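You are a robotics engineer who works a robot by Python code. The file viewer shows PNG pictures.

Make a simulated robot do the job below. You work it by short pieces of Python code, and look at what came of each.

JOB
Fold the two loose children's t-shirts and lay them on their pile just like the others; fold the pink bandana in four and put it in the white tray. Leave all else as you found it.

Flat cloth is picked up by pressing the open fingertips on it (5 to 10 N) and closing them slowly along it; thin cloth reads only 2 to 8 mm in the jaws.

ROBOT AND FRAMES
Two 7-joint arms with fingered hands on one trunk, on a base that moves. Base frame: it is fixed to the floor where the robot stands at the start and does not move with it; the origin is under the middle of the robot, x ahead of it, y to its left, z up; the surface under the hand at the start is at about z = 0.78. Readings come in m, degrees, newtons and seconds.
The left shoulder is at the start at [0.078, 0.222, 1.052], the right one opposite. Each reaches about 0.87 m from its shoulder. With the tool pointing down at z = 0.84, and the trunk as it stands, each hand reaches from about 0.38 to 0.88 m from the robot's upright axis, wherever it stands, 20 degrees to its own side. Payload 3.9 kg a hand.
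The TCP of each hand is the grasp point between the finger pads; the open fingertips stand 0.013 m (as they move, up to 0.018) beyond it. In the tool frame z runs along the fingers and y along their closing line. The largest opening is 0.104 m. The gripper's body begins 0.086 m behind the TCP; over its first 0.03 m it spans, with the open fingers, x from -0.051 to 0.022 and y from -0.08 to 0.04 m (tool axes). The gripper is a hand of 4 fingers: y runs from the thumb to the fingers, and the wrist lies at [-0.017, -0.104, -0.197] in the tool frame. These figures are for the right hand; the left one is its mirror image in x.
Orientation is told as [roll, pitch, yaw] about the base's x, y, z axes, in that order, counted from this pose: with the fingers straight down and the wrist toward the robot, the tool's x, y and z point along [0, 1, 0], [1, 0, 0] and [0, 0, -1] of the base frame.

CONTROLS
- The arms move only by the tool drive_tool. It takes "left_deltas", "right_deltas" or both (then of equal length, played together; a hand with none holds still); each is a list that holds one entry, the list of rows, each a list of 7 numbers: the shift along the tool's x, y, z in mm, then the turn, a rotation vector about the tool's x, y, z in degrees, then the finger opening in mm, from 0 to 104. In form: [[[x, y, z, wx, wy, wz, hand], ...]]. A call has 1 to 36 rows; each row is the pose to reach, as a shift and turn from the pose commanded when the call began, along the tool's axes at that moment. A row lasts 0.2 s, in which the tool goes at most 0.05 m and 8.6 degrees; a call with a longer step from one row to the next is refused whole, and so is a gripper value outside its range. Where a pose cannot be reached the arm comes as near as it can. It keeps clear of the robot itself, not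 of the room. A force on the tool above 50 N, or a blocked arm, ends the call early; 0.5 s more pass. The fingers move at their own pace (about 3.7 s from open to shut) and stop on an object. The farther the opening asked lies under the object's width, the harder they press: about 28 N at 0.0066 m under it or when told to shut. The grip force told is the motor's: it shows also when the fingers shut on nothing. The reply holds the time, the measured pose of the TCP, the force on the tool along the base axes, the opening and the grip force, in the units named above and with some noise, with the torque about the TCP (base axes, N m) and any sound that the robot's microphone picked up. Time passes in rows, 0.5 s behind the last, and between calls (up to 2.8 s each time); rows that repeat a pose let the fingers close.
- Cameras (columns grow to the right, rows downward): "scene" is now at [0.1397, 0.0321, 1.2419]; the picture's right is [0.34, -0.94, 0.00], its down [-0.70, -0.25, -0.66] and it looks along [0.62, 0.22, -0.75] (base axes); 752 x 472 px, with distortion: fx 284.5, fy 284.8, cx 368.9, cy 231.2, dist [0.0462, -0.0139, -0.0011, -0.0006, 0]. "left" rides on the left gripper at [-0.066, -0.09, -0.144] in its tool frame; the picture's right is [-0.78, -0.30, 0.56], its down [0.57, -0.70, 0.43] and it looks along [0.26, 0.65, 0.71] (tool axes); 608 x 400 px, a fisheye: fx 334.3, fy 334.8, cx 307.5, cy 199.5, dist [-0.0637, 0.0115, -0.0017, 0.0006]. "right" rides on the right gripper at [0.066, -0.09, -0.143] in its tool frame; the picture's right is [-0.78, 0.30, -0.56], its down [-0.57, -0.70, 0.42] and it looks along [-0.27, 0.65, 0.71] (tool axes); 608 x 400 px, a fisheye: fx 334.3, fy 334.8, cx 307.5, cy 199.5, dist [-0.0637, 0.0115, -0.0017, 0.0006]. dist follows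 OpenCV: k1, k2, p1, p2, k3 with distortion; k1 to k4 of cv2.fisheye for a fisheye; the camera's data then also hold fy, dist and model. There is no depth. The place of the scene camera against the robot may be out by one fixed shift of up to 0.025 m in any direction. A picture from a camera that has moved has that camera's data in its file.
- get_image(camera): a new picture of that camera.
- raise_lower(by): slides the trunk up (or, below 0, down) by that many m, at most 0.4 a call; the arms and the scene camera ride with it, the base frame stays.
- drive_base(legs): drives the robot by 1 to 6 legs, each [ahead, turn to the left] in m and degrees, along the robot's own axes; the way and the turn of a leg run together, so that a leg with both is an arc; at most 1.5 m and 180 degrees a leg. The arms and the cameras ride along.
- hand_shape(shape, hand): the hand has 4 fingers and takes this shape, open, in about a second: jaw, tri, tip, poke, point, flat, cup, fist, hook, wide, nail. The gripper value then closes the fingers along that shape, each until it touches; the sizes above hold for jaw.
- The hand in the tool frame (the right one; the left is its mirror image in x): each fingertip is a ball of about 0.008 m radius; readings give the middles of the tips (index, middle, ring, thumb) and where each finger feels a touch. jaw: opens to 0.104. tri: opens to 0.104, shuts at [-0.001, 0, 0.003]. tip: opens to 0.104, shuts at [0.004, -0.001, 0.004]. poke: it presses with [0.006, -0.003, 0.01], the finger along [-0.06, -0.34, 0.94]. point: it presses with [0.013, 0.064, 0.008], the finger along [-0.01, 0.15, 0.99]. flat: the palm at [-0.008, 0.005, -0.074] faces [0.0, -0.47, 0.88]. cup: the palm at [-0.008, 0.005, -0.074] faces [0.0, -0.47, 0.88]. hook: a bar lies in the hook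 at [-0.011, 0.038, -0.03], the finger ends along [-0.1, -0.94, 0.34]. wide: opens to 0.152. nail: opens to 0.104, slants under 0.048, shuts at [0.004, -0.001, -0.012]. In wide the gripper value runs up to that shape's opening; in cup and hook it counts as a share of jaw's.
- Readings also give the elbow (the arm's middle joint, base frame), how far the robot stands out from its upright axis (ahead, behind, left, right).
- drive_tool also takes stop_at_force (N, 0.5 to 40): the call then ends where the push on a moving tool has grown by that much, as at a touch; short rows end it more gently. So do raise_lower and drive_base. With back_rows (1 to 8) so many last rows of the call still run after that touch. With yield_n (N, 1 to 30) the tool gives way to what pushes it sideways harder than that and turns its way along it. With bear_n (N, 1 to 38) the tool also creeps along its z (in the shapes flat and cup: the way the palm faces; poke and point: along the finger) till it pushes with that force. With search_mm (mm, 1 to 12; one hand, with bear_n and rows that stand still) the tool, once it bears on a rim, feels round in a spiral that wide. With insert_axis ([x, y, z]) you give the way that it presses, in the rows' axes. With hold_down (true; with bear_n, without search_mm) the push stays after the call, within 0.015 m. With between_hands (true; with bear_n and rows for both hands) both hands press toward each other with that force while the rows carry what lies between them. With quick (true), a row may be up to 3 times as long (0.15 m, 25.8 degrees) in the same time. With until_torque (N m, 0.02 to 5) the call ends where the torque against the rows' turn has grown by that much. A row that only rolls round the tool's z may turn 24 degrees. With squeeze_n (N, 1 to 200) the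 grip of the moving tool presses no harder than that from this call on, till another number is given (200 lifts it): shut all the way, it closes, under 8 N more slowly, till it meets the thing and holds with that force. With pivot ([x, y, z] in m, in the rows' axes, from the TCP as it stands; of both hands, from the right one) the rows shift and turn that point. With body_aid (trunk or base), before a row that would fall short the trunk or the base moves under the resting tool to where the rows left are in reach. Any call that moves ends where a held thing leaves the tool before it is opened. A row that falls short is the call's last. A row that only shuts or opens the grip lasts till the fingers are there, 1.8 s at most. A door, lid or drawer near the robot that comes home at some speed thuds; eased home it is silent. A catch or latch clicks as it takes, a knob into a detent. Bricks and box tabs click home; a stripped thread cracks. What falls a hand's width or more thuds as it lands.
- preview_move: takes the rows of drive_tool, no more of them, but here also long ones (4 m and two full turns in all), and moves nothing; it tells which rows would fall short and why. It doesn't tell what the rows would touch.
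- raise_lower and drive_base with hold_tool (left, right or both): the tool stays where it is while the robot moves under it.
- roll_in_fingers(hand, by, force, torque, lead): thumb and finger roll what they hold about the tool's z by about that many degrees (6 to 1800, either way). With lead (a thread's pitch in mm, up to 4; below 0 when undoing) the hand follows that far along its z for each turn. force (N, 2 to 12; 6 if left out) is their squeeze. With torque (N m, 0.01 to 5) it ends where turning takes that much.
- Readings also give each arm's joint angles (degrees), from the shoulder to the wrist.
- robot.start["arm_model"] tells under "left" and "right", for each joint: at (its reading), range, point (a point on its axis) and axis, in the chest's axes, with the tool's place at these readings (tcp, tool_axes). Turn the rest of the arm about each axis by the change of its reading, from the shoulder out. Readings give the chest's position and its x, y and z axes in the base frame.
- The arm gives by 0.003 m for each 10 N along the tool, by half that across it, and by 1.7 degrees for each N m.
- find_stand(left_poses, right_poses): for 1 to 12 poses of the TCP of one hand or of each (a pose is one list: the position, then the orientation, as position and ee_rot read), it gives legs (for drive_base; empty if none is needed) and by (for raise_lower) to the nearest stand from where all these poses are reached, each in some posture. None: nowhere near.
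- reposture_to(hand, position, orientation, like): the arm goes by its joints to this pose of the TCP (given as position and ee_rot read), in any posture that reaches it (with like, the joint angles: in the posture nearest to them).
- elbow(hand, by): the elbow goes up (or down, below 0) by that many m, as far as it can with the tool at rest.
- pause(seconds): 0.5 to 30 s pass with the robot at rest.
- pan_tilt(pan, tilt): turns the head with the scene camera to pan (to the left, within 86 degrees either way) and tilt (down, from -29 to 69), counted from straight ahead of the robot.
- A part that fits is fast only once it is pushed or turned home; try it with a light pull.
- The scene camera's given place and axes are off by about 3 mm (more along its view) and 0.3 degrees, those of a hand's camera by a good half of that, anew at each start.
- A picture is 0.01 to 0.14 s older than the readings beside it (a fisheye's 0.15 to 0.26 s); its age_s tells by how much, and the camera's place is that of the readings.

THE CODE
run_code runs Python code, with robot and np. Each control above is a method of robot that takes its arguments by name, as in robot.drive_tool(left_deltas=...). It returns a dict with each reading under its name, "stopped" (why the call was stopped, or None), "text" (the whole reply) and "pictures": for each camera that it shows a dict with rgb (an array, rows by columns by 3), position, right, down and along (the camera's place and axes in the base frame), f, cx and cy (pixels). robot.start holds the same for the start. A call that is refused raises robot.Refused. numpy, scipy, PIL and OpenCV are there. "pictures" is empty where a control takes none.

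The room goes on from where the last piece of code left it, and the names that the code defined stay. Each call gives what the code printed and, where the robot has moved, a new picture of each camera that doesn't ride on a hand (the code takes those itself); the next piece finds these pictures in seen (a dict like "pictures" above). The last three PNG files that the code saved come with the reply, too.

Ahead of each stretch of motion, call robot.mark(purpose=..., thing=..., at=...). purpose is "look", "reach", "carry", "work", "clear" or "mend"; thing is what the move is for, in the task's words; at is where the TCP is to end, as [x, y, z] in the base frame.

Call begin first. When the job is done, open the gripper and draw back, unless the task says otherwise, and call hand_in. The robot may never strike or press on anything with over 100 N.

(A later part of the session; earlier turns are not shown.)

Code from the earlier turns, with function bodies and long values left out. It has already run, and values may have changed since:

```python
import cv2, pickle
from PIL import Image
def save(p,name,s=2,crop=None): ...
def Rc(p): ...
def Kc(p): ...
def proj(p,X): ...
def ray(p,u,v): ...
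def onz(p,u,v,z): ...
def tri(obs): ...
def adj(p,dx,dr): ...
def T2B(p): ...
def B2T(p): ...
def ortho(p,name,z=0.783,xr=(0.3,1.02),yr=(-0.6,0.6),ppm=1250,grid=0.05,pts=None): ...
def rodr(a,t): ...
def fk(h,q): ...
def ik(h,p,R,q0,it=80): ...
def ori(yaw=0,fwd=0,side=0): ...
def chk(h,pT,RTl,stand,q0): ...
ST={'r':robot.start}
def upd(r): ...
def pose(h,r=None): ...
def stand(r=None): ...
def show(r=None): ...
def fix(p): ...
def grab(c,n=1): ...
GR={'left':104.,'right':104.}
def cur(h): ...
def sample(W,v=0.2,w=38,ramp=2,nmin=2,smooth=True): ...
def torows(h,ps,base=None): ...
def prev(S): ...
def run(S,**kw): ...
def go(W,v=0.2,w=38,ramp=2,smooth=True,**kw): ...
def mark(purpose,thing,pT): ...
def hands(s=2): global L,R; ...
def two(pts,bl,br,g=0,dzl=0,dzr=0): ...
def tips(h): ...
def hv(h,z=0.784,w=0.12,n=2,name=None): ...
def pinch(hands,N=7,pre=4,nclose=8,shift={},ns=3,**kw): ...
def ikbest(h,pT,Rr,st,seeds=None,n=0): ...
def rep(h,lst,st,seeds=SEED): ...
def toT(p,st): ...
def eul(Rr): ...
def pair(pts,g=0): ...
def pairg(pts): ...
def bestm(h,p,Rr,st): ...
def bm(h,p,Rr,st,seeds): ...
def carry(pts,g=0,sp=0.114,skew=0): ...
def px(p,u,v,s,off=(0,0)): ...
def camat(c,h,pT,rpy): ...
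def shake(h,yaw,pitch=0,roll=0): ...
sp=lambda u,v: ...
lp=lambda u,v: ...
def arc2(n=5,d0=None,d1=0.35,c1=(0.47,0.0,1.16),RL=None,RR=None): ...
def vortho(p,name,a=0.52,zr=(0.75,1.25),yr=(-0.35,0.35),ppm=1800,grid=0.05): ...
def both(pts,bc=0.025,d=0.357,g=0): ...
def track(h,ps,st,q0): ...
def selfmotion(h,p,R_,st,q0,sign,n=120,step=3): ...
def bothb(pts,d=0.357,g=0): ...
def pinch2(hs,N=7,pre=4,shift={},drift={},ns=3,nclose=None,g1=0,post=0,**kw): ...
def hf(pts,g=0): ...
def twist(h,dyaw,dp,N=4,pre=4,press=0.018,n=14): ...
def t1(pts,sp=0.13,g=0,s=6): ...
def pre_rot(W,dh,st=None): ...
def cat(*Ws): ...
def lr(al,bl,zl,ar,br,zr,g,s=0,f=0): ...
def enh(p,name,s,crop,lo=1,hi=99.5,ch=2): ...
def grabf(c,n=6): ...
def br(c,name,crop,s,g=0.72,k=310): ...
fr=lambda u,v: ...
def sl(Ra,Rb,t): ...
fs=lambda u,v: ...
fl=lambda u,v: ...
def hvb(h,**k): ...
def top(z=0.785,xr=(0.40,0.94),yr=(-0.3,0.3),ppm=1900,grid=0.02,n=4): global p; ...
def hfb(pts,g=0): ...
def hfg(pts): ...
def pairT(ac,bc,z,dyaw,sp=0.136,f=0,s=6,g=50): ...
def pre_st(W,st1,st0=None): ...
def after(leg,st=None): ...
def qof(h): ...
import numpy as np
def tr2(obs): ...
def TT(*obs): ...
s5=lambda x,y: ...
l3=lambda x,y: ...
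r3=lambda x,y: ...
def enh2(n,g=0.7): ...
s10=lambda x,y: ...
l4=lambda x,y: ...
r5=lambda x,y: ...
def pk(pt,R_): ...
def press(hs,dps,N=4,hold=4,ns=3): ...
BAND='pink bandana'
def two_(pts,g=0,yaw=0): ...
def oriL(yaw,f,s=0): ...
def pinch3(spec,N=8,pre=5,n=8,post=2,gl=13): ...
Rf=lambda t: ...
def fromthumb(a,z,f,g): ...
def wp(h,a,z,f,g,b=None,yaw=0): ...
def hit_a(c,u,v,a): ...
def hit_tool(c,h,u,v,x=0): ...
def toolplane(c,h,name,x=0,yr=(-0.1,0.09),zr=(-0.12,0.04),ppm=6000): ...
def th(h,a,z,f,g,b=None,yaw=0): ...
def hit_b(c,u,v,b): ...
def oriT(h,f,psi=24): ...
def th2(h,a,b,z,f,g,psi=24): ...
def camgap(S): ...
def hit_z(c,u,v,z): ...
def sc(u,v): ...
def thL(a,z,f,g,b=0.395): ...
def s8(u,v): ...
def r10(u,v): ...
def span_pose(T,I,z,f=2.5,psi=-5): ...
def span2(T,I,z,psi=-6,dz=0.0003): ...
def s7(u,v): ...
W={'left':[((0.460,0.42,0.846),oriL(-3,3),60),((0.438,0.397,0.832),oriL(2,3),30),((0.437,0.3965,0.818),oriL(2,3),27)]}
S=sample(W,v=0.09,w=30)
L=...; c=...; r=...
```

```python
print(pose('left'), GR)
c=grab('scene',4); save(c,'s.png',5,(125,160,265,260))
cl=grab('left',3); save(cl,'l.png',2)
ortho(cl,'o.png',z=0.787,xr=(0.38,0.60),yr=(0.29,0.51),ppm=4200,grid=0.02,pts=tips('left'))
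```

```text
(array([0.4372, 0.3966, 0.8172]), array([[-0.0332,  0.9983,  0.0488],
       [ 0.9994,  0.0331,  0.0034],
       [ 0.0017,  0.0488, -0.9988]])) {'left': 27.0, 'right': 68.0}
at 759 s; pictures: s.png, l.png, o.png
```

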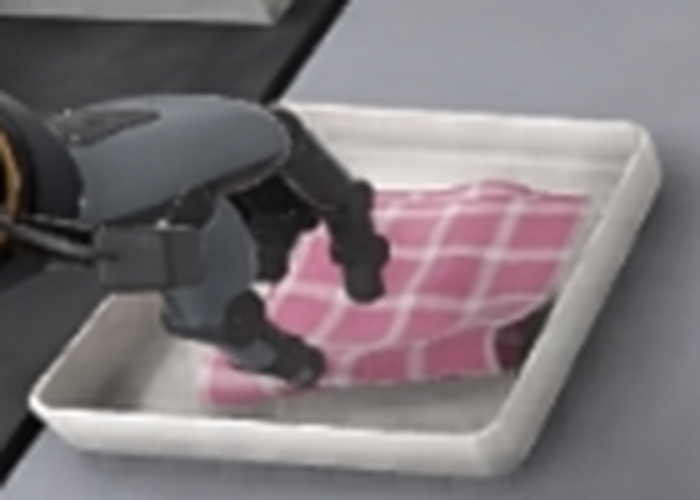

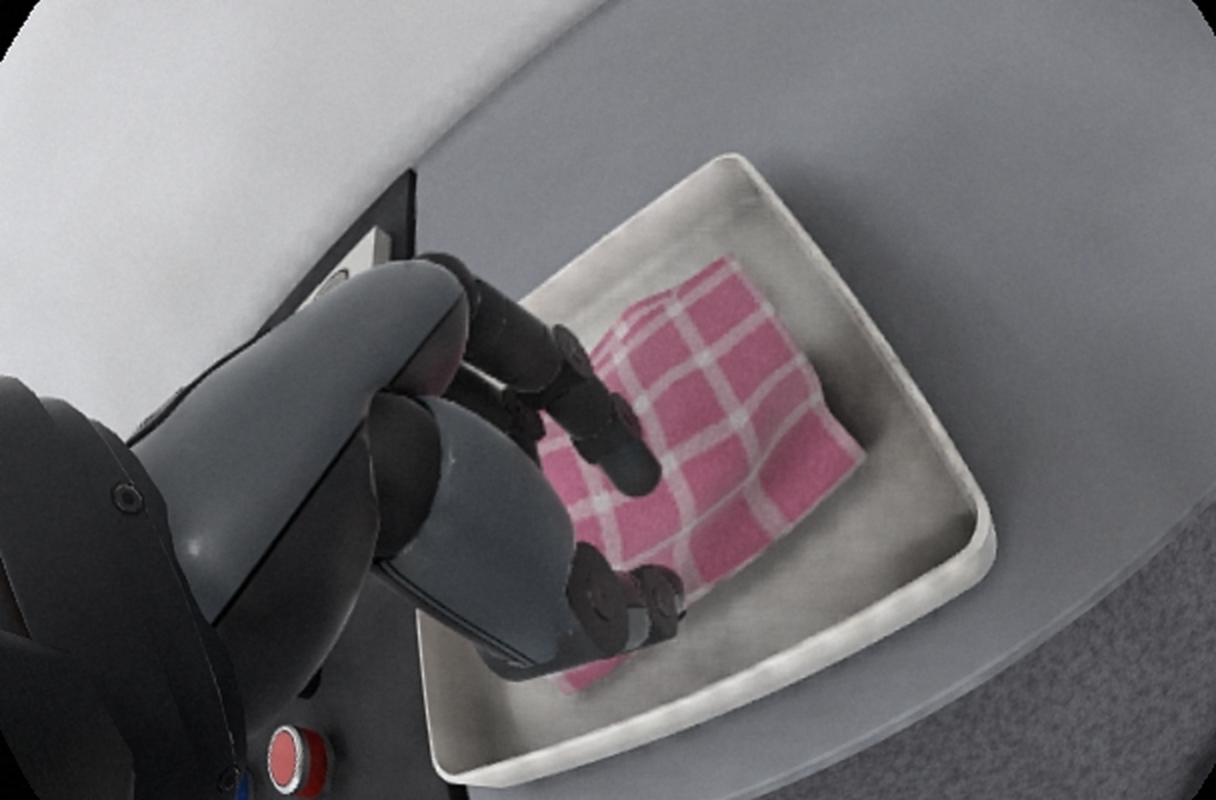

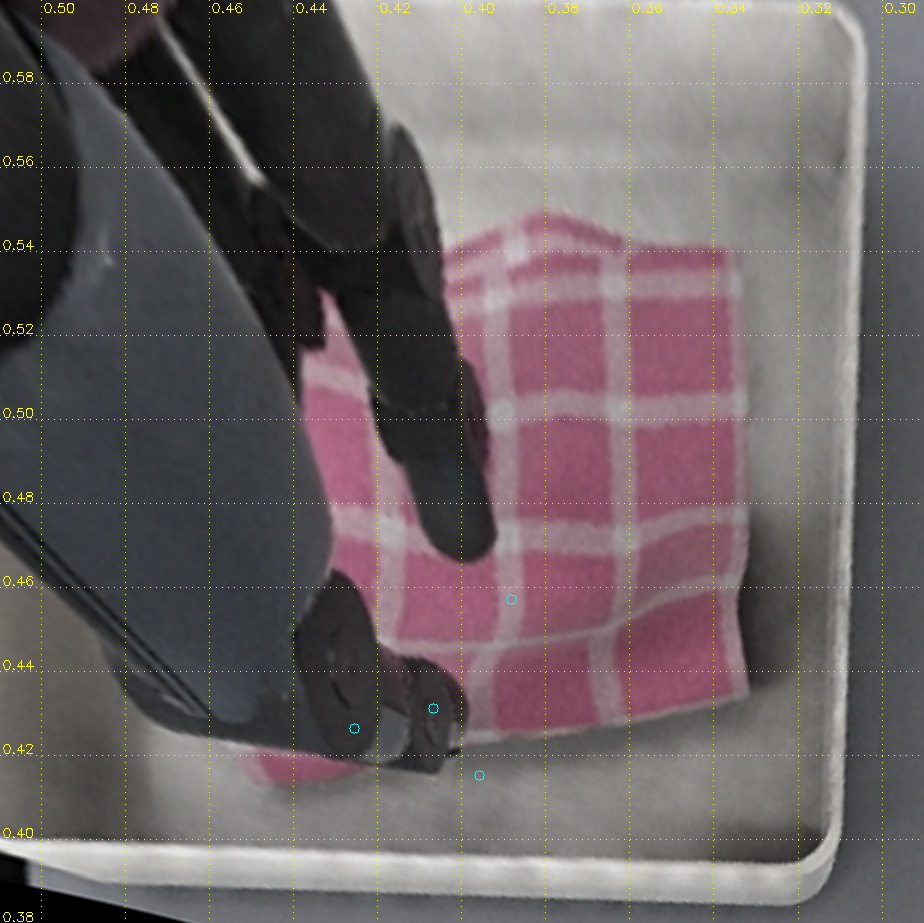

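```python
def tp(a,z,f,g,b=0.3958,yaw=2):
    Rr=oriL(yaw,f); return (np.array([a,b,z])-Rr@np.array([0,-(g/2000+0.0085),0.0025]),Rr,g)
w=[tp(0.4154,0.7925,6,27)]
mark('mend',BAND,w[-1][0])
r=go({'left':w},v=0.05,stop_at_force=5); show(); print(np.round(tips('left'),4))
cl=grab('left',3); save(cl,'l.png',3,(180,100,520,400))
c=grab('scene',4); save(c,'s.png',5,(125,160,265,260))
```

```text
t 760.1 stopped None stand [-0.077  0.001  2.1    1.085]
  left [0.437  0.3966 0.7973] rpy [ 0.2 -6.1  2.1] F [ 0.4  0.7 -0.6] w 0.0272 gf 0.1 q [ 24. 102. -56. 124.  30. -28.  75.]
  right [ 0.4511 -0.1713  0.9647] rpy [ -0.3 -13.6  29.8] F [-1.1 -0.4  0.2] w 0.0678 gf 0.0 q [ 24.  97. -22. 140.  64. -42.  42.]
   left joints allow a turn about the tool's z of [10.0, -120.0]
[[0.4581 0.3882 0.7953]
 [0.4286 0.4067 0.842 ]
 [0.4231 0.4252 0.8502]
 [0.4155 0.3957 0.7926]]
at 760 s; pictures: scene, l.png, s.png
```

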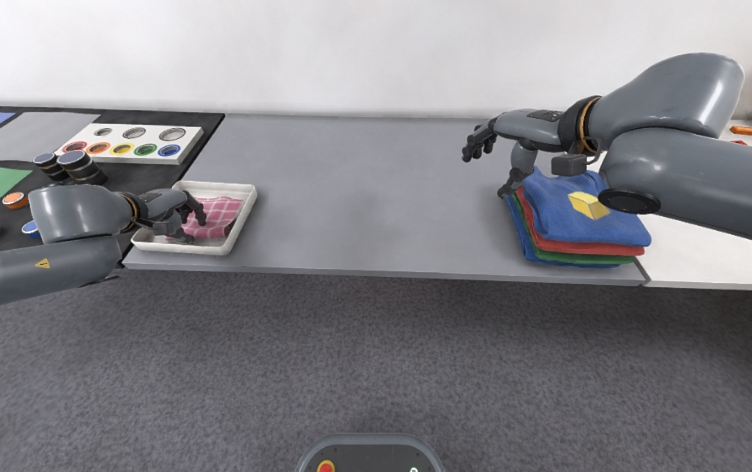

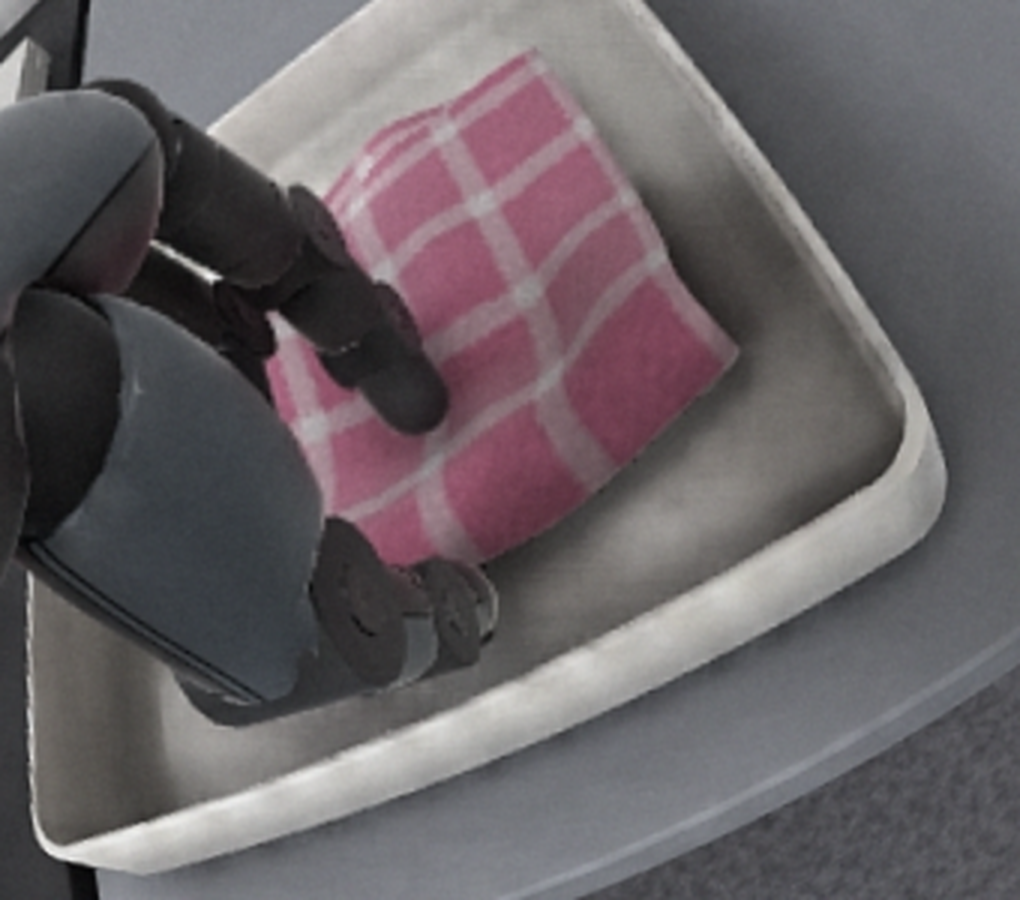

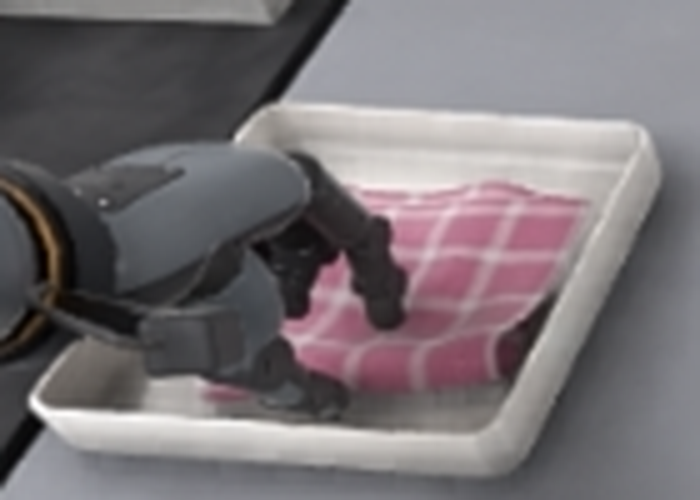

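```python
p0,R0=pose('left'); p1=np.array([0.4315,p0[1],0.7968])
gs=[22,17,13,6,0,0,0,0]; ts=[0.15,0.35,0.55,0.8,1,1,1,1]
mark('mend',BAND,p1)
r=run({'left':[(p0+(p1-p0)*t,R0,g) for g,t in zip(gs,ts)]}); show(); print(np.round(tips('left'),4))
cl=grab('left',3); save(cl,'l.png',3,(180,100,520,400))
c=grab('scene',4); save(c,'s.png',5,(125,160,265,260))
```

```text
t 762.1 stopped None stand [-0.077  0.001  2.1    1.085]
  left [0.4313 0.3962 0.798 ] rpy [-0.1  0.   0. ] F [0.5 0.  0.5] w 0.0 gf 28.1 q [ 30. 102. -57. 124.  49. -32.  59.]
  right [ 0.4512 -0.1715  0.9646] rpy [ -0.3 -13.6  29.8] F [-1.1 -0.2  0.3] w 0.0678 gf 0.0 q [ 24.  97. -22. 140.  64. -42.  42.]
   left_mean force [0.47, 0.38, 0.44]
   right_mean force [-1.03, -0.46, 0.23]
   left joints allow a turn about the tool's z of [10.0, -130.0]
[[0.4355 0.3892 0.7949]
 [0.4226 0.4069 0.8453]
 [0.4168 0.4257 0.8537]
 [0.4217 0.3978 0.793 ]]
at 763 s; pictures: scene, l.png, s.png
```

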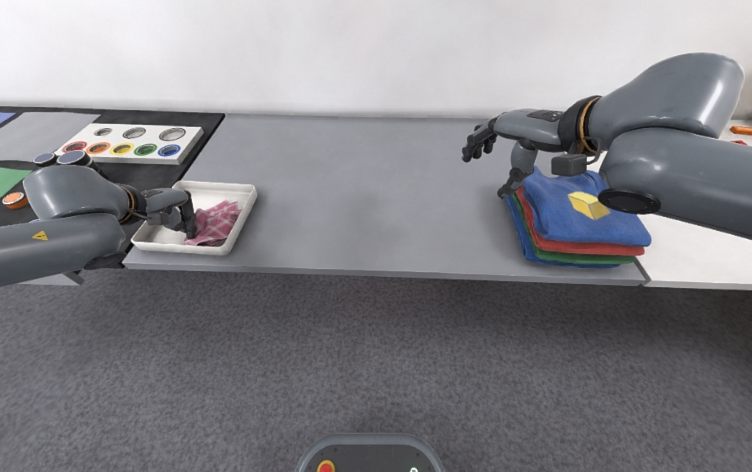

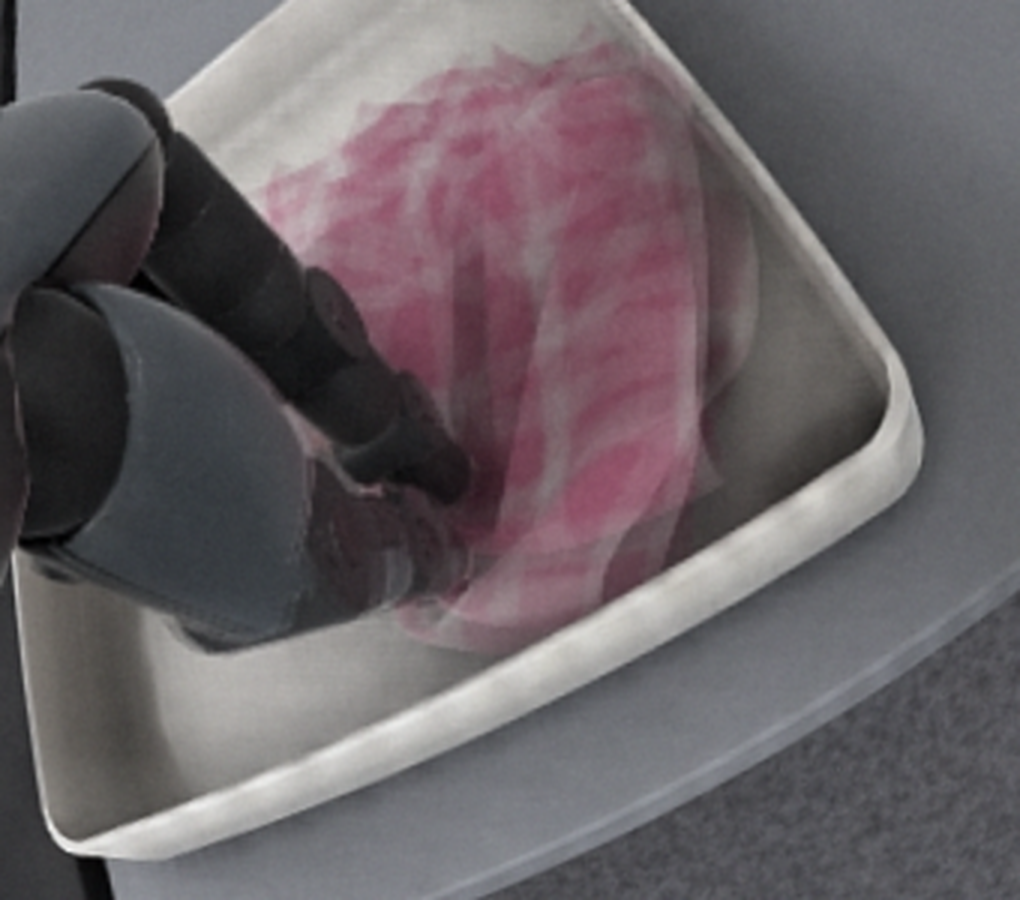

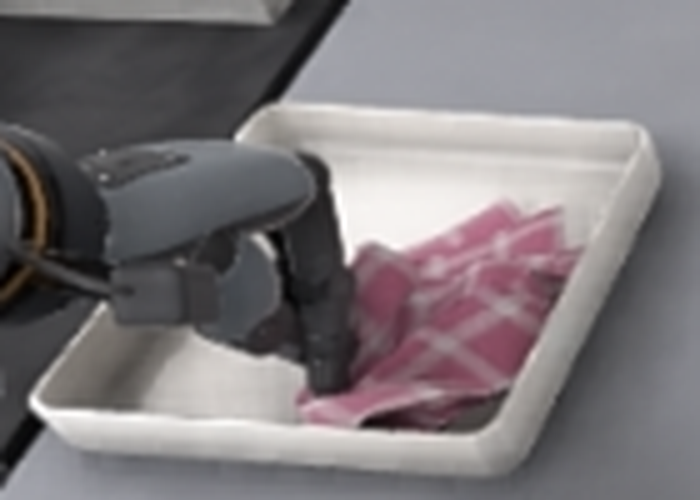

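```python
print(R0)
print({k:v for k,v in ST['r'].items() if k not in('pictures','text')})
cl=grab('left',1); save(cl,'l.png',3,(180,100,520,400))
c=grab('scene',1); save(c,'s.png',5,(125,160,265,260))
```

```text
[[-0.037   0.9937  0.1061]
 [ 0.9993  0.0364  0.0074]
 [ 0.0035  0.1063 -0.9943]]
{'stopped': None, 't': 762.1, 'left_position': [0.2895, 0.5091, 0.798], 'left_ee_rot': [-0.1, 0.0, 17.8], 'left_contact_force': [0.5, 0.2, 0.5], 'left_mean force': [0.47, 0.38, 0.44], 'left_torque': [-0.08, 0.0, -0.04], 'left_grip_width': 0.0, 'left_grip_force': 28.1, 'left_shape': 'tip', 'left_fingertips': [[-0.0072, 0.0036, 0.0035], [0.0111, -0.0032, -0.0479], [0.0301, -0.0074, -0.0568], [0.0019, -0.01, 0.004]], 'left_joint angles': [29.9, 102.0, -57.4, 123.7, 48.6, -32.4, 58.6], 'left_elbow': [-0.1371, 0.4929, 1.1369], 'right_position': [0.482, -0.0254, 0.9646], 'right_ee_rot': [-0.3, -13.6, 47.6], 'right_contact_force': [-1.0, -0.5, 0.3], 'right_mean force': [-1.03, -0.46, 0.23], 'right_torque': [0.06, -0.09, -0.07], 'right_grip_width': 0.0678, 'right_grip_force': 0.0, 'right_shape': 'jaw', 'right_fingertips': [[0.0109, 0.0419, 0.0036], [-0.011, 0.041, 0.0037], [-0.0337, 0.0409, 0.0], [-0.0001, -0.0415, 0.0032]], 'right_joint angles': [24.4, 96.9, -22.2, 140.1, 64.4, -42.1, 42.2], 'right_elbow': [0.2231, -0.453, 1.1269], "left joints allow a turn about the tool's z of": [10.0, -130.0], 'trunk travel left (down, up)': [-0.537, 0.403], 'robot x, y, heading': [-0.0732, -0.0248, 19.9], 'stands out': [0.59, 0.24, 0.58, 0.58], 'chest position': [-0.0735, -0.0228, 1.0849], 'chest axes': [[0.9383, 0.3459, -0.0001], [-0.3459, 0.9383, 0.0001], [0.0001, -0.0001, 1.0]], 'head pan, tilt': [0.0, 50.0]}
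at 763 s; pictures: l.png, s.png
```

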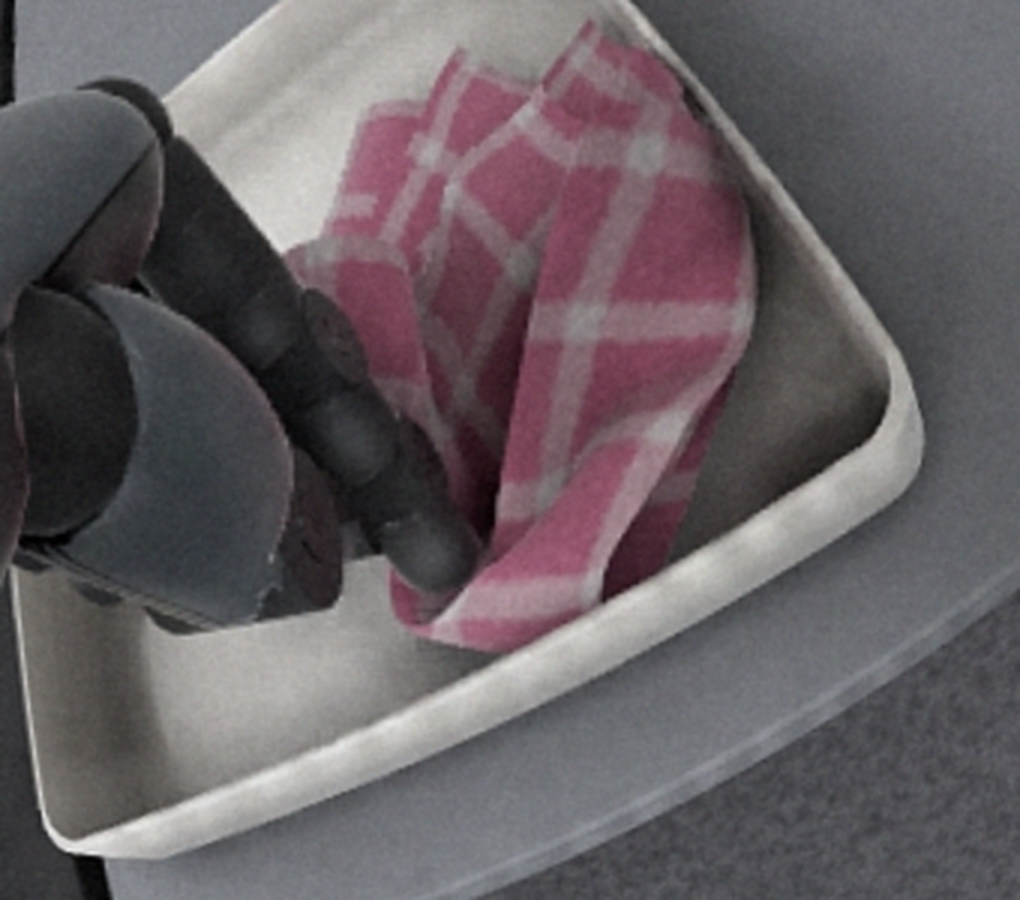

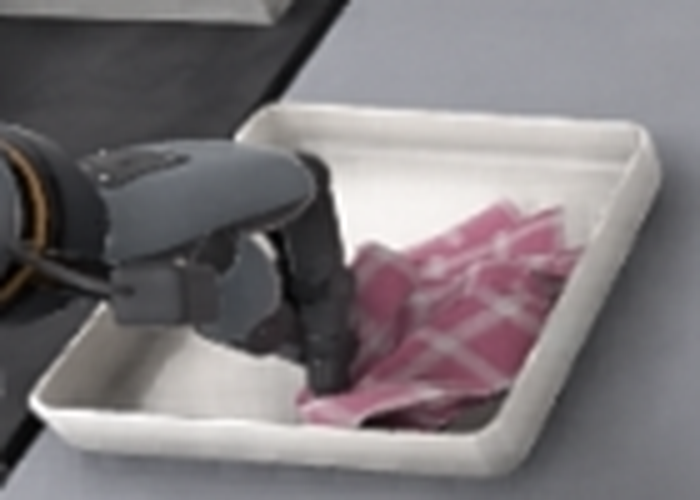

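```python
R0=np.array([[0,1,0],[1,0,0],[0,0,-1]],float)
r=robot.get_image(camera='right'); print([k for k in r])
if 'left_fingertips' in r: upd(r)
show(); print(ST['r']['left_fingertips']); print(np.round(tips('left'),4)); print(r['text'][:1500])
cl=grab('left',4); save(cl,'l.png',2)
ortho(cl,'o.png',z=0.792,xr=(0.38,0.60),yr=(0.29,0.51),ppm=4200,grid=0.02,pts=tips('left'))
c=grab('scene',6); save(c,'s.png',7,(125,160,265,260))
```

```text
['stopped', 'text', 'taken', 'pictures']
t 762.1 stopped None stand [-0.077  0.001  2.1    1.085]
  left [0.4313 0.3962 0.798 ] rpy [-0.1  0.   0. ] F [0.5 0.  0.5] w 0.0 gf 28.1 q [ 30. 102. -57. 124.  49. -32.  59.]
  right [ 0.4512 -0.1715  0.9646] rpy [ -0.3 -13.6  29.8] F [-1.1 -0.2  0.3] w 0.0678 gf 0.0 q [ 24.  97. -22. 140.  64. -42.  42.]
   left_mean force [0.47, 0.38, 0.44]
   right_mean force [-1.03, -0.46, 0.23]
   left joints allow a turn about the tool's z of [10.0, -130.0]
[[-0.0072, 0.0036, 0.0035], [0.0111, -0.0032, -0.0479], [0.0301, -0.0074, -0.0568], [0.0019, -0.01, 0.004]]
[[0.4349 0.389  0.7945]
 [0.4281 0.4074 0.8459]
 [0.4239 0.4264 0.8547]
 [0.4213 0.3981 0.794 ]]
taken
at 763 s; pictures: l.png, o.png, s.png
```

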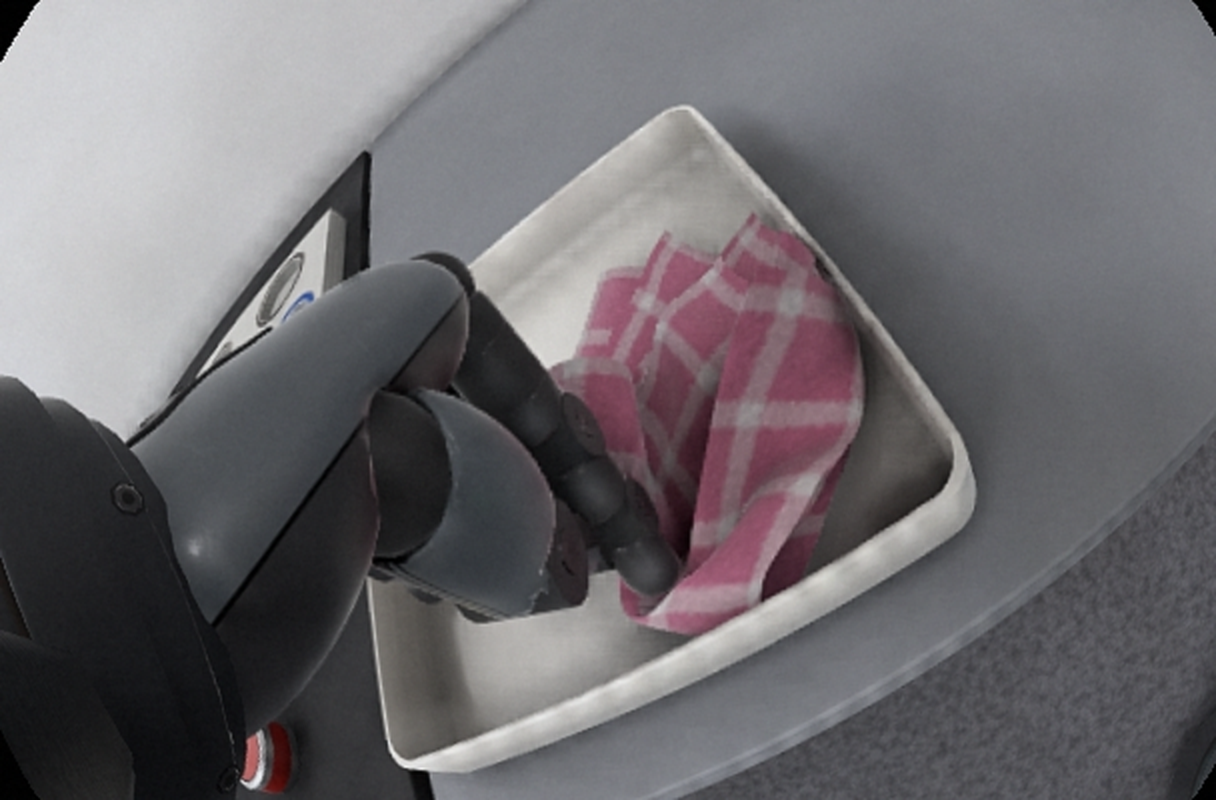

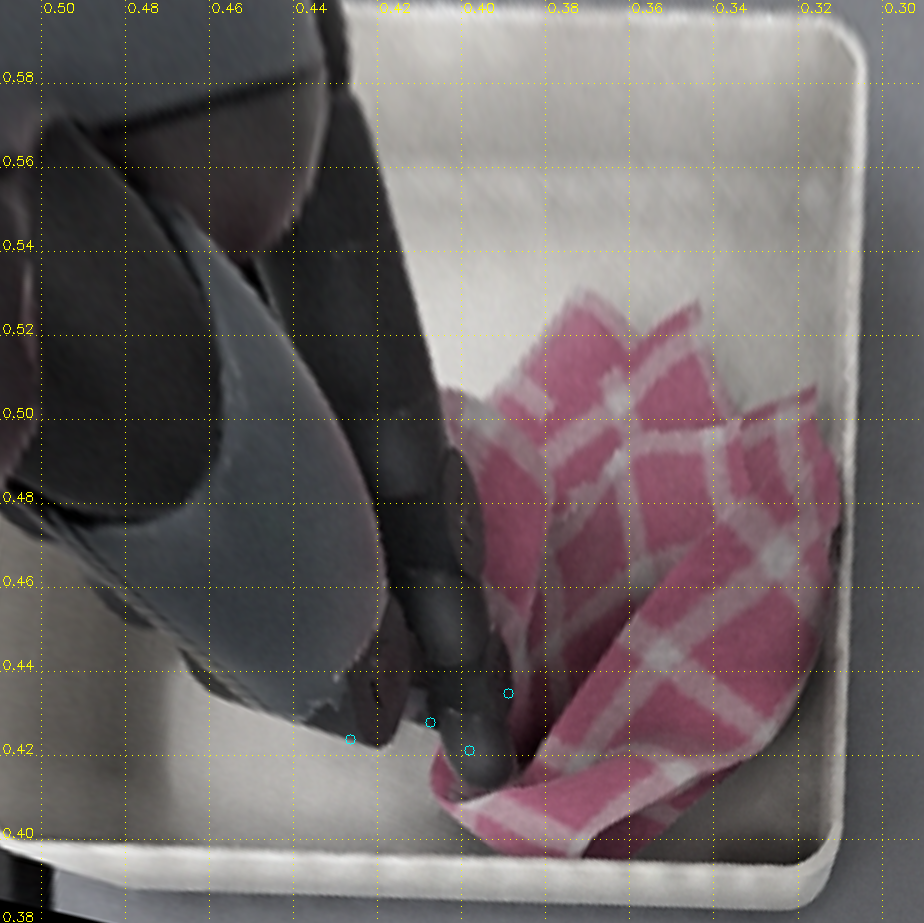

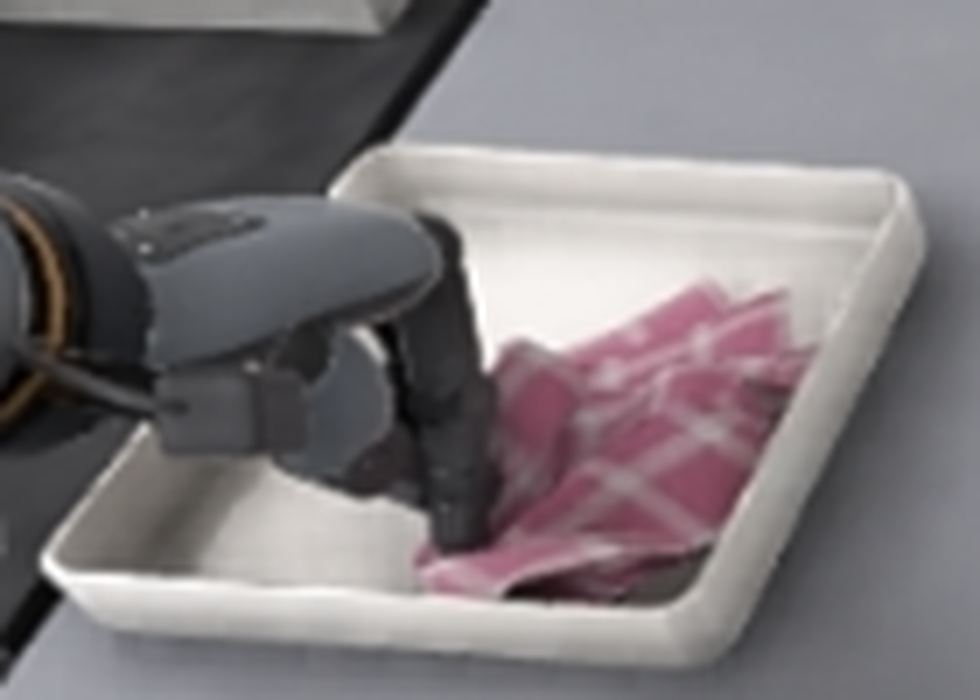

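```python
pL,RL_=pose('left')
mark('mend',BAND,pL)
r=run({'left':[(pL,RL_,g) for g in (13,13,13,13,13)]}); show(); print(ST['r']['left_fingertips']); print(np.round(tips('left'),4))
cl=grab('left',1); cl=grab('left',3); save(cl,'l.png',2)
ortho(cl,'o.png',z=0.79,xr=(0.38,0.60),yr=(0.29,0.51),ppm=4200,grid=0.02,pts=tips('left'))
c=grab('scene',6); save(c,'s.png',7,(125,160,265,260))
```

```text
t 765.0 stopped None stand [-0.077  0.001  2.1    1.085]
  left [0.4311 0.3964 0.7974] rpy [-0.1  0.   0. ] F [ 0.6  0.6 -0.7] w 0.0118 gf 13.2 q [ 30. 102. -58. 124.  48. -32.  59.]
  right [ 0.4511 -0.1714  0.9647] rpy [ -0.3 -13.6  29.8] F [-1.1 -0.1  0.3] w 0.0678 gf 0.0 q [ 24.  97. -22. 140.  64. -42.  42.]
   left_mean force [0.41, 0.66, -0.61]
   right_mean force [-1.01, -0.44, 0.2]
   left joints allow a turn about the tool's z of [10.0, -130.0]
[[-0.0062, 0.0033, 0.002], [0.0112, -0.0041, -0.0486], [0.0301, -0.0074, -0.0568], [0.0006, -0.0104, 0.0008]]
[[0.4344 0.3902 0.7954]
 [0.427  0.4077 0.846 ]
 [0.4237 0.4266 0.8541]
 [0.4207 0.397  0.7966]]
at 766 s; pictures: scene, l.png, o.png, s.png
```

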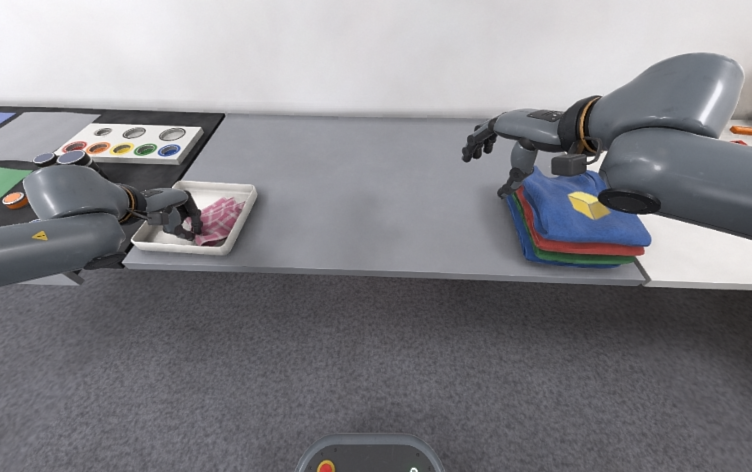

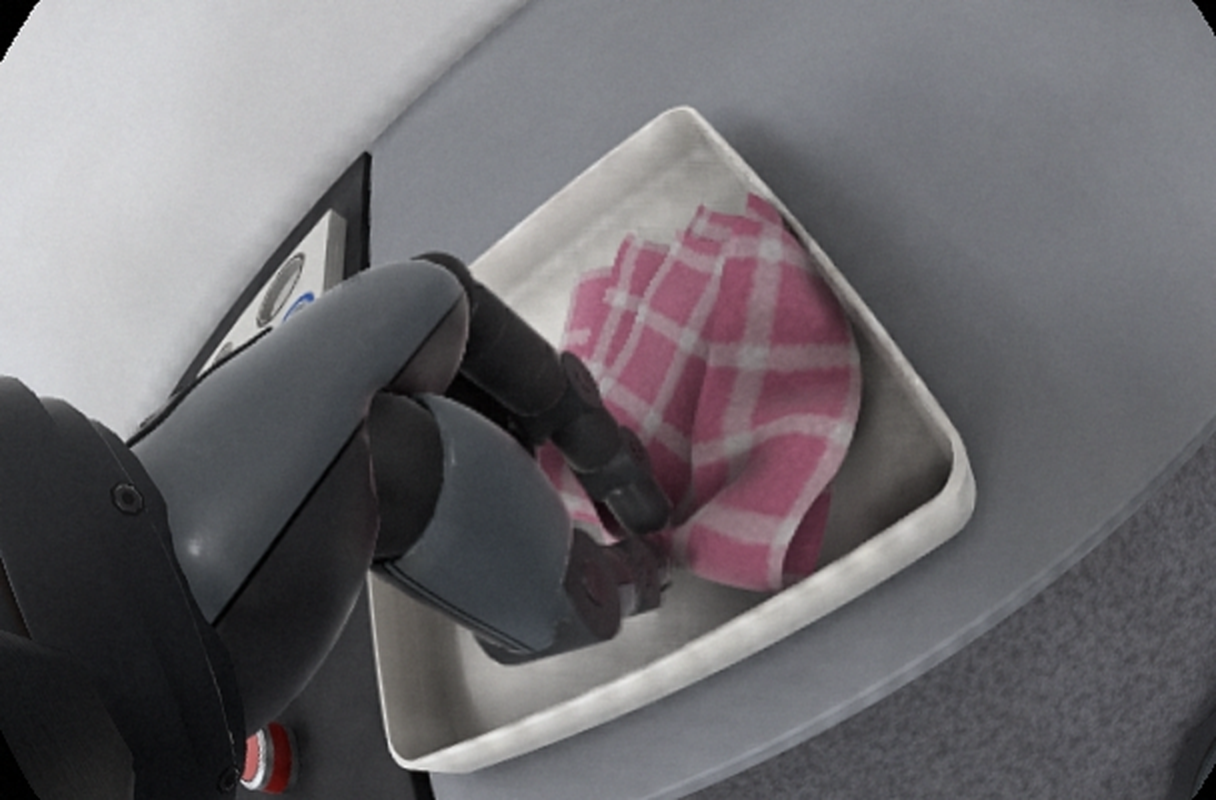

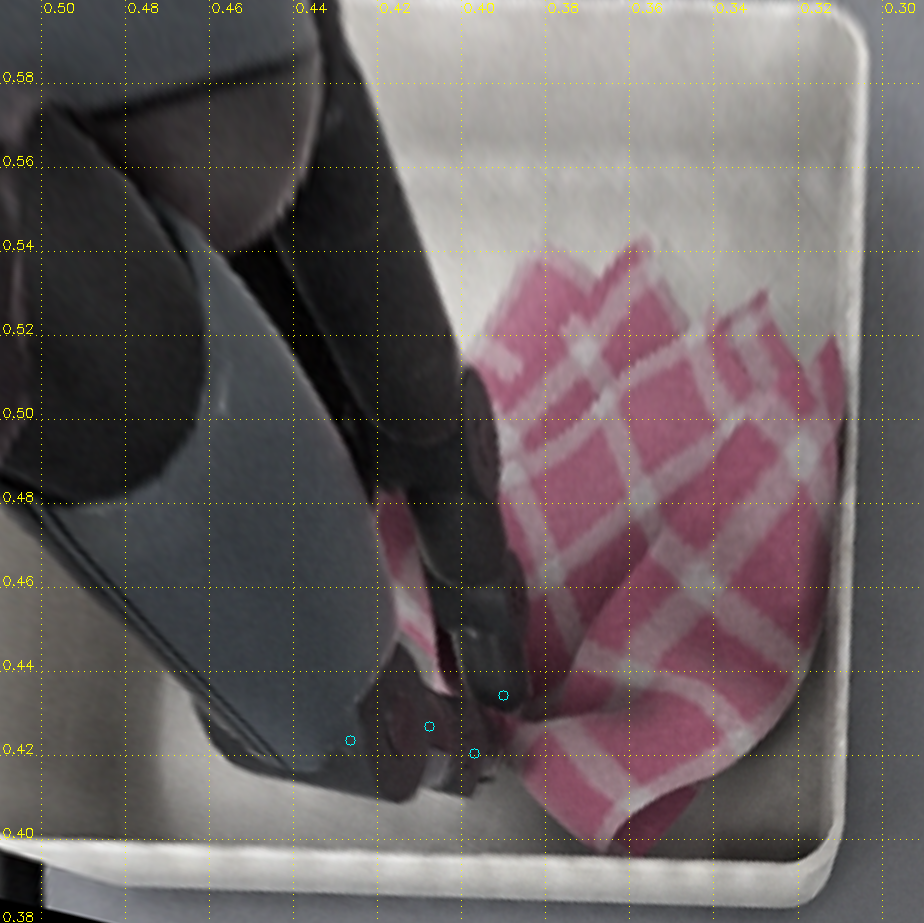

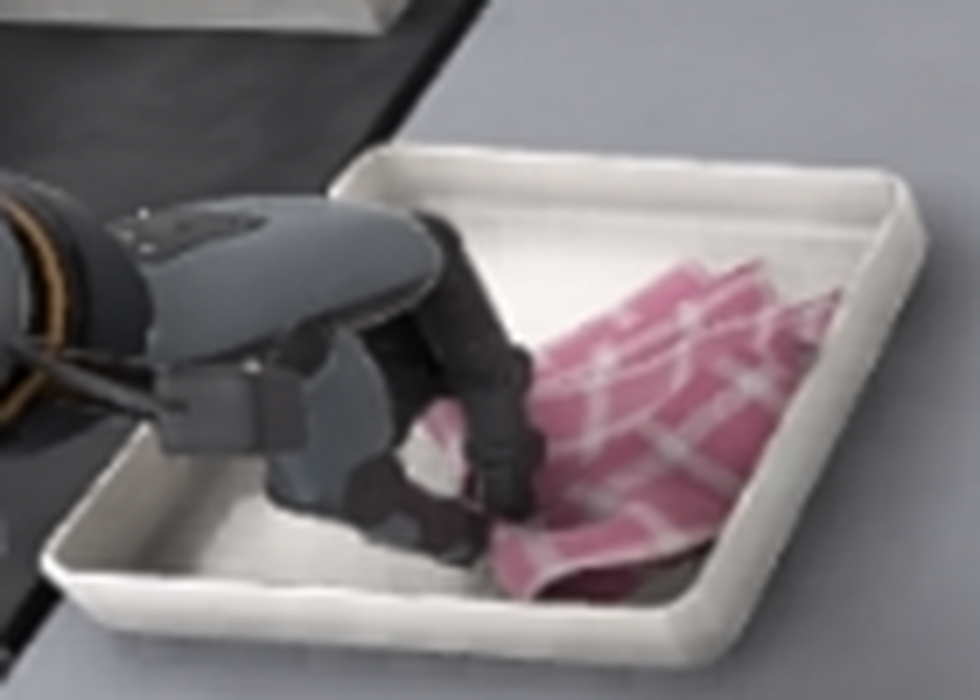

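```python
w=[(np.array([0.432,0.398,0.815]),oriL(0,2),22),(np.array([0.425,0.41,0.865]),oriL(-5,14),40)]
mark('mend',BAND,w[-1][0])
r=go({'left':w},v=0.08); show()
r=upd(robot.hand_shape(shape='jaw',hand='left')); GR['left']=104.; show()
cl=grab('left',4); save(cl,'l.png',2)
ortho(cl,'o.png',z=0.788,xr=(0.38,0.60),yr=(0.29,0.51),ppm=4200,grid=0.02)
c=grab('scene',6); save(c,'s.png',7,(125,160,265,260))
```

```text
t 767.9 stopped None stand [-0.077  0.001  2.1    1.085]
  left [0.4252 0.4108 0.8649] rpy [  0.1 -13.9  -4.8] F [ 0.6  0.5 -1. ] w 0.0397 gf 0.1 q [ 32. 118. -67. 124.   4.  -8. 100.]
  right [ 0.4513 -0.1713  0.9646] rpy [ -0.3 -13.6  29.8] F [-1.  -0.2  0.2] w 0.0678 gf 0.1 q [ 24.  97. -22. 140.  64. -42.  42.]
   left joints allow a turn about the tool's z of [350.0, -130.0]
t 768.8 stopped None stand [-0.077  0.001  2.1    1.085]
  left [0.4253 0.411  0.865 ] rpy [  0.1 -13.9  -4.8] F [ 0.3  0.4 -1. ] w 0.0944 gf 0.0 q [ 32. 118. -67. 124.   4.  -8. 100.]
  right [ 0.4512 -0.1713  0.9647] rpy [ -0.3 -13.6  29.8] F [-1.  -0.1  0.3] w 0.0678 gf 0.0 q [ 24.  97. -22. 140.  64. -42.  42.]
at 771 s; pictures: scene, l.png, o.png, s.png
```

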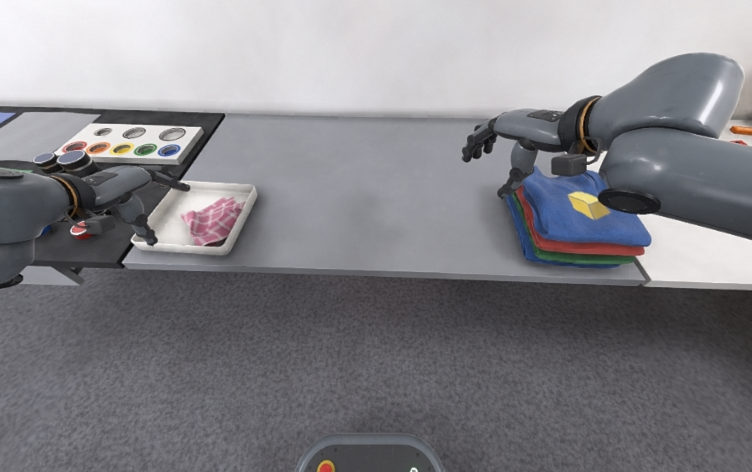

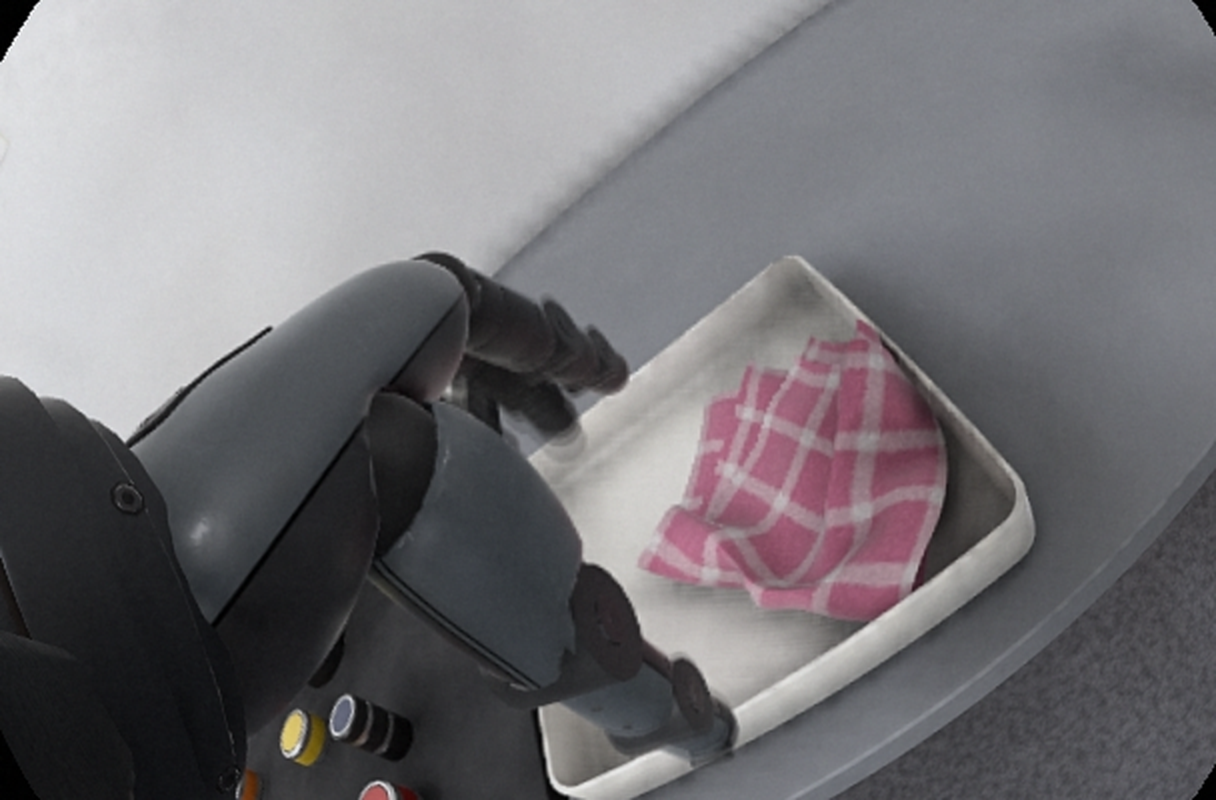

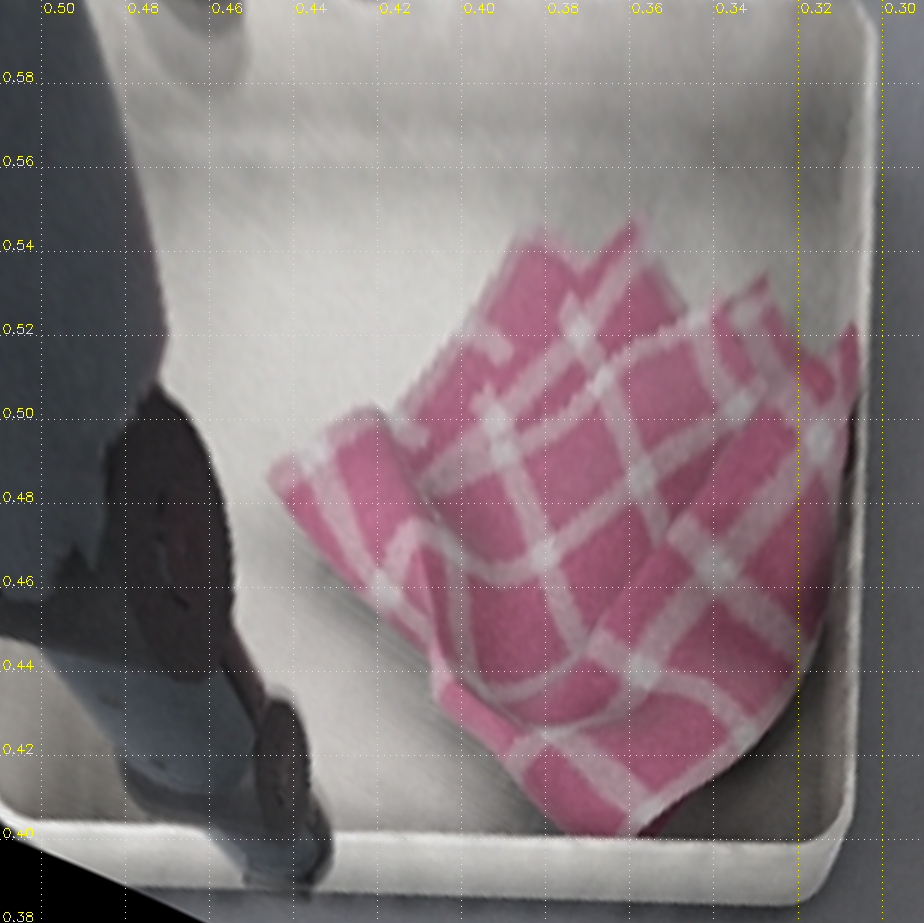

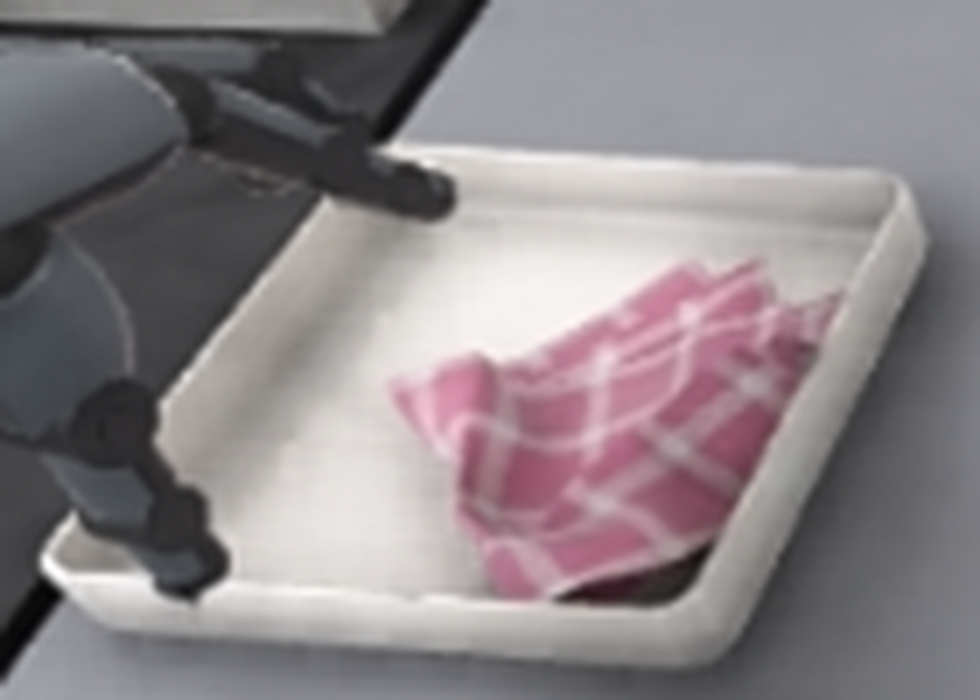

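```python
cl=grab('left',8); c=grab('scene',10)
def zoomgrid(p,name,crop,s,step=10):
    im=np.array(Image.fromarray(np.ascontiguousarray(p['rgb'][crop[1]:crop[3],crop[0]:crop[2]])).resize(((crop[2]-crop[0])*s,(crop[3]-crop[1])*s),Image.BICUBIC)).copy()
    for x in range((crop[0]//step+1)*step,crop[2],step):
        X=int((x+.5-crop[0])*s); im[::8,X]=(255,255,0); cv2.putText(im,str(x),(X+2,12),0,0.4,(255,255,0),1)
    for y in range((crop[1]//step+1)*step,crop[3],step):
        Y=int((y+.5-crop[1])*s); im[Y,::8]=(255,255,0); cv2.putText(im,str(y),(2,Y-2),0,0.4,(255,255,0),1)
    Image.fromarray(im).save(name)
zoomgrid(cl,'l.png',(310,150,490,320),6)
zoomgrid(c,'s.png',(172,188,252,252),14)
print(B2T(cl['position']),B2T(c['position']))
W={'left':[(np.array([0.440,0.396,0.83]),oriL(-50,8),28),(np.array([0.443,0.392,0.798]),oriL(-50,8),28)]}
S=sample(W,0.1); r=prev(S); print(r['text'] if isinstance(r,dict) else r)
```

```text
[0.2985 0.3546 0.9833] [0.0628 0.0051 1.2624]
16 rows; every row is in reach
left fingertips at the last pose, as now bent (base frame): [[0.344, 0.467, 0.804], [0.359, 0.485, 0.803], [0.37, 0.506, 0.806], [0.252, 0.54, 0.789]]
every row is in reach
left fingertips at the last pose, as now bent (base frame): [[0.344, 0.467, 0.804], [0.359, 0.485, 0.803], [0.37, 0.506, 0.806], [0.252, 0.54, 0.789]]
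at 776 s; pictures: scene, l.png, s.png
```

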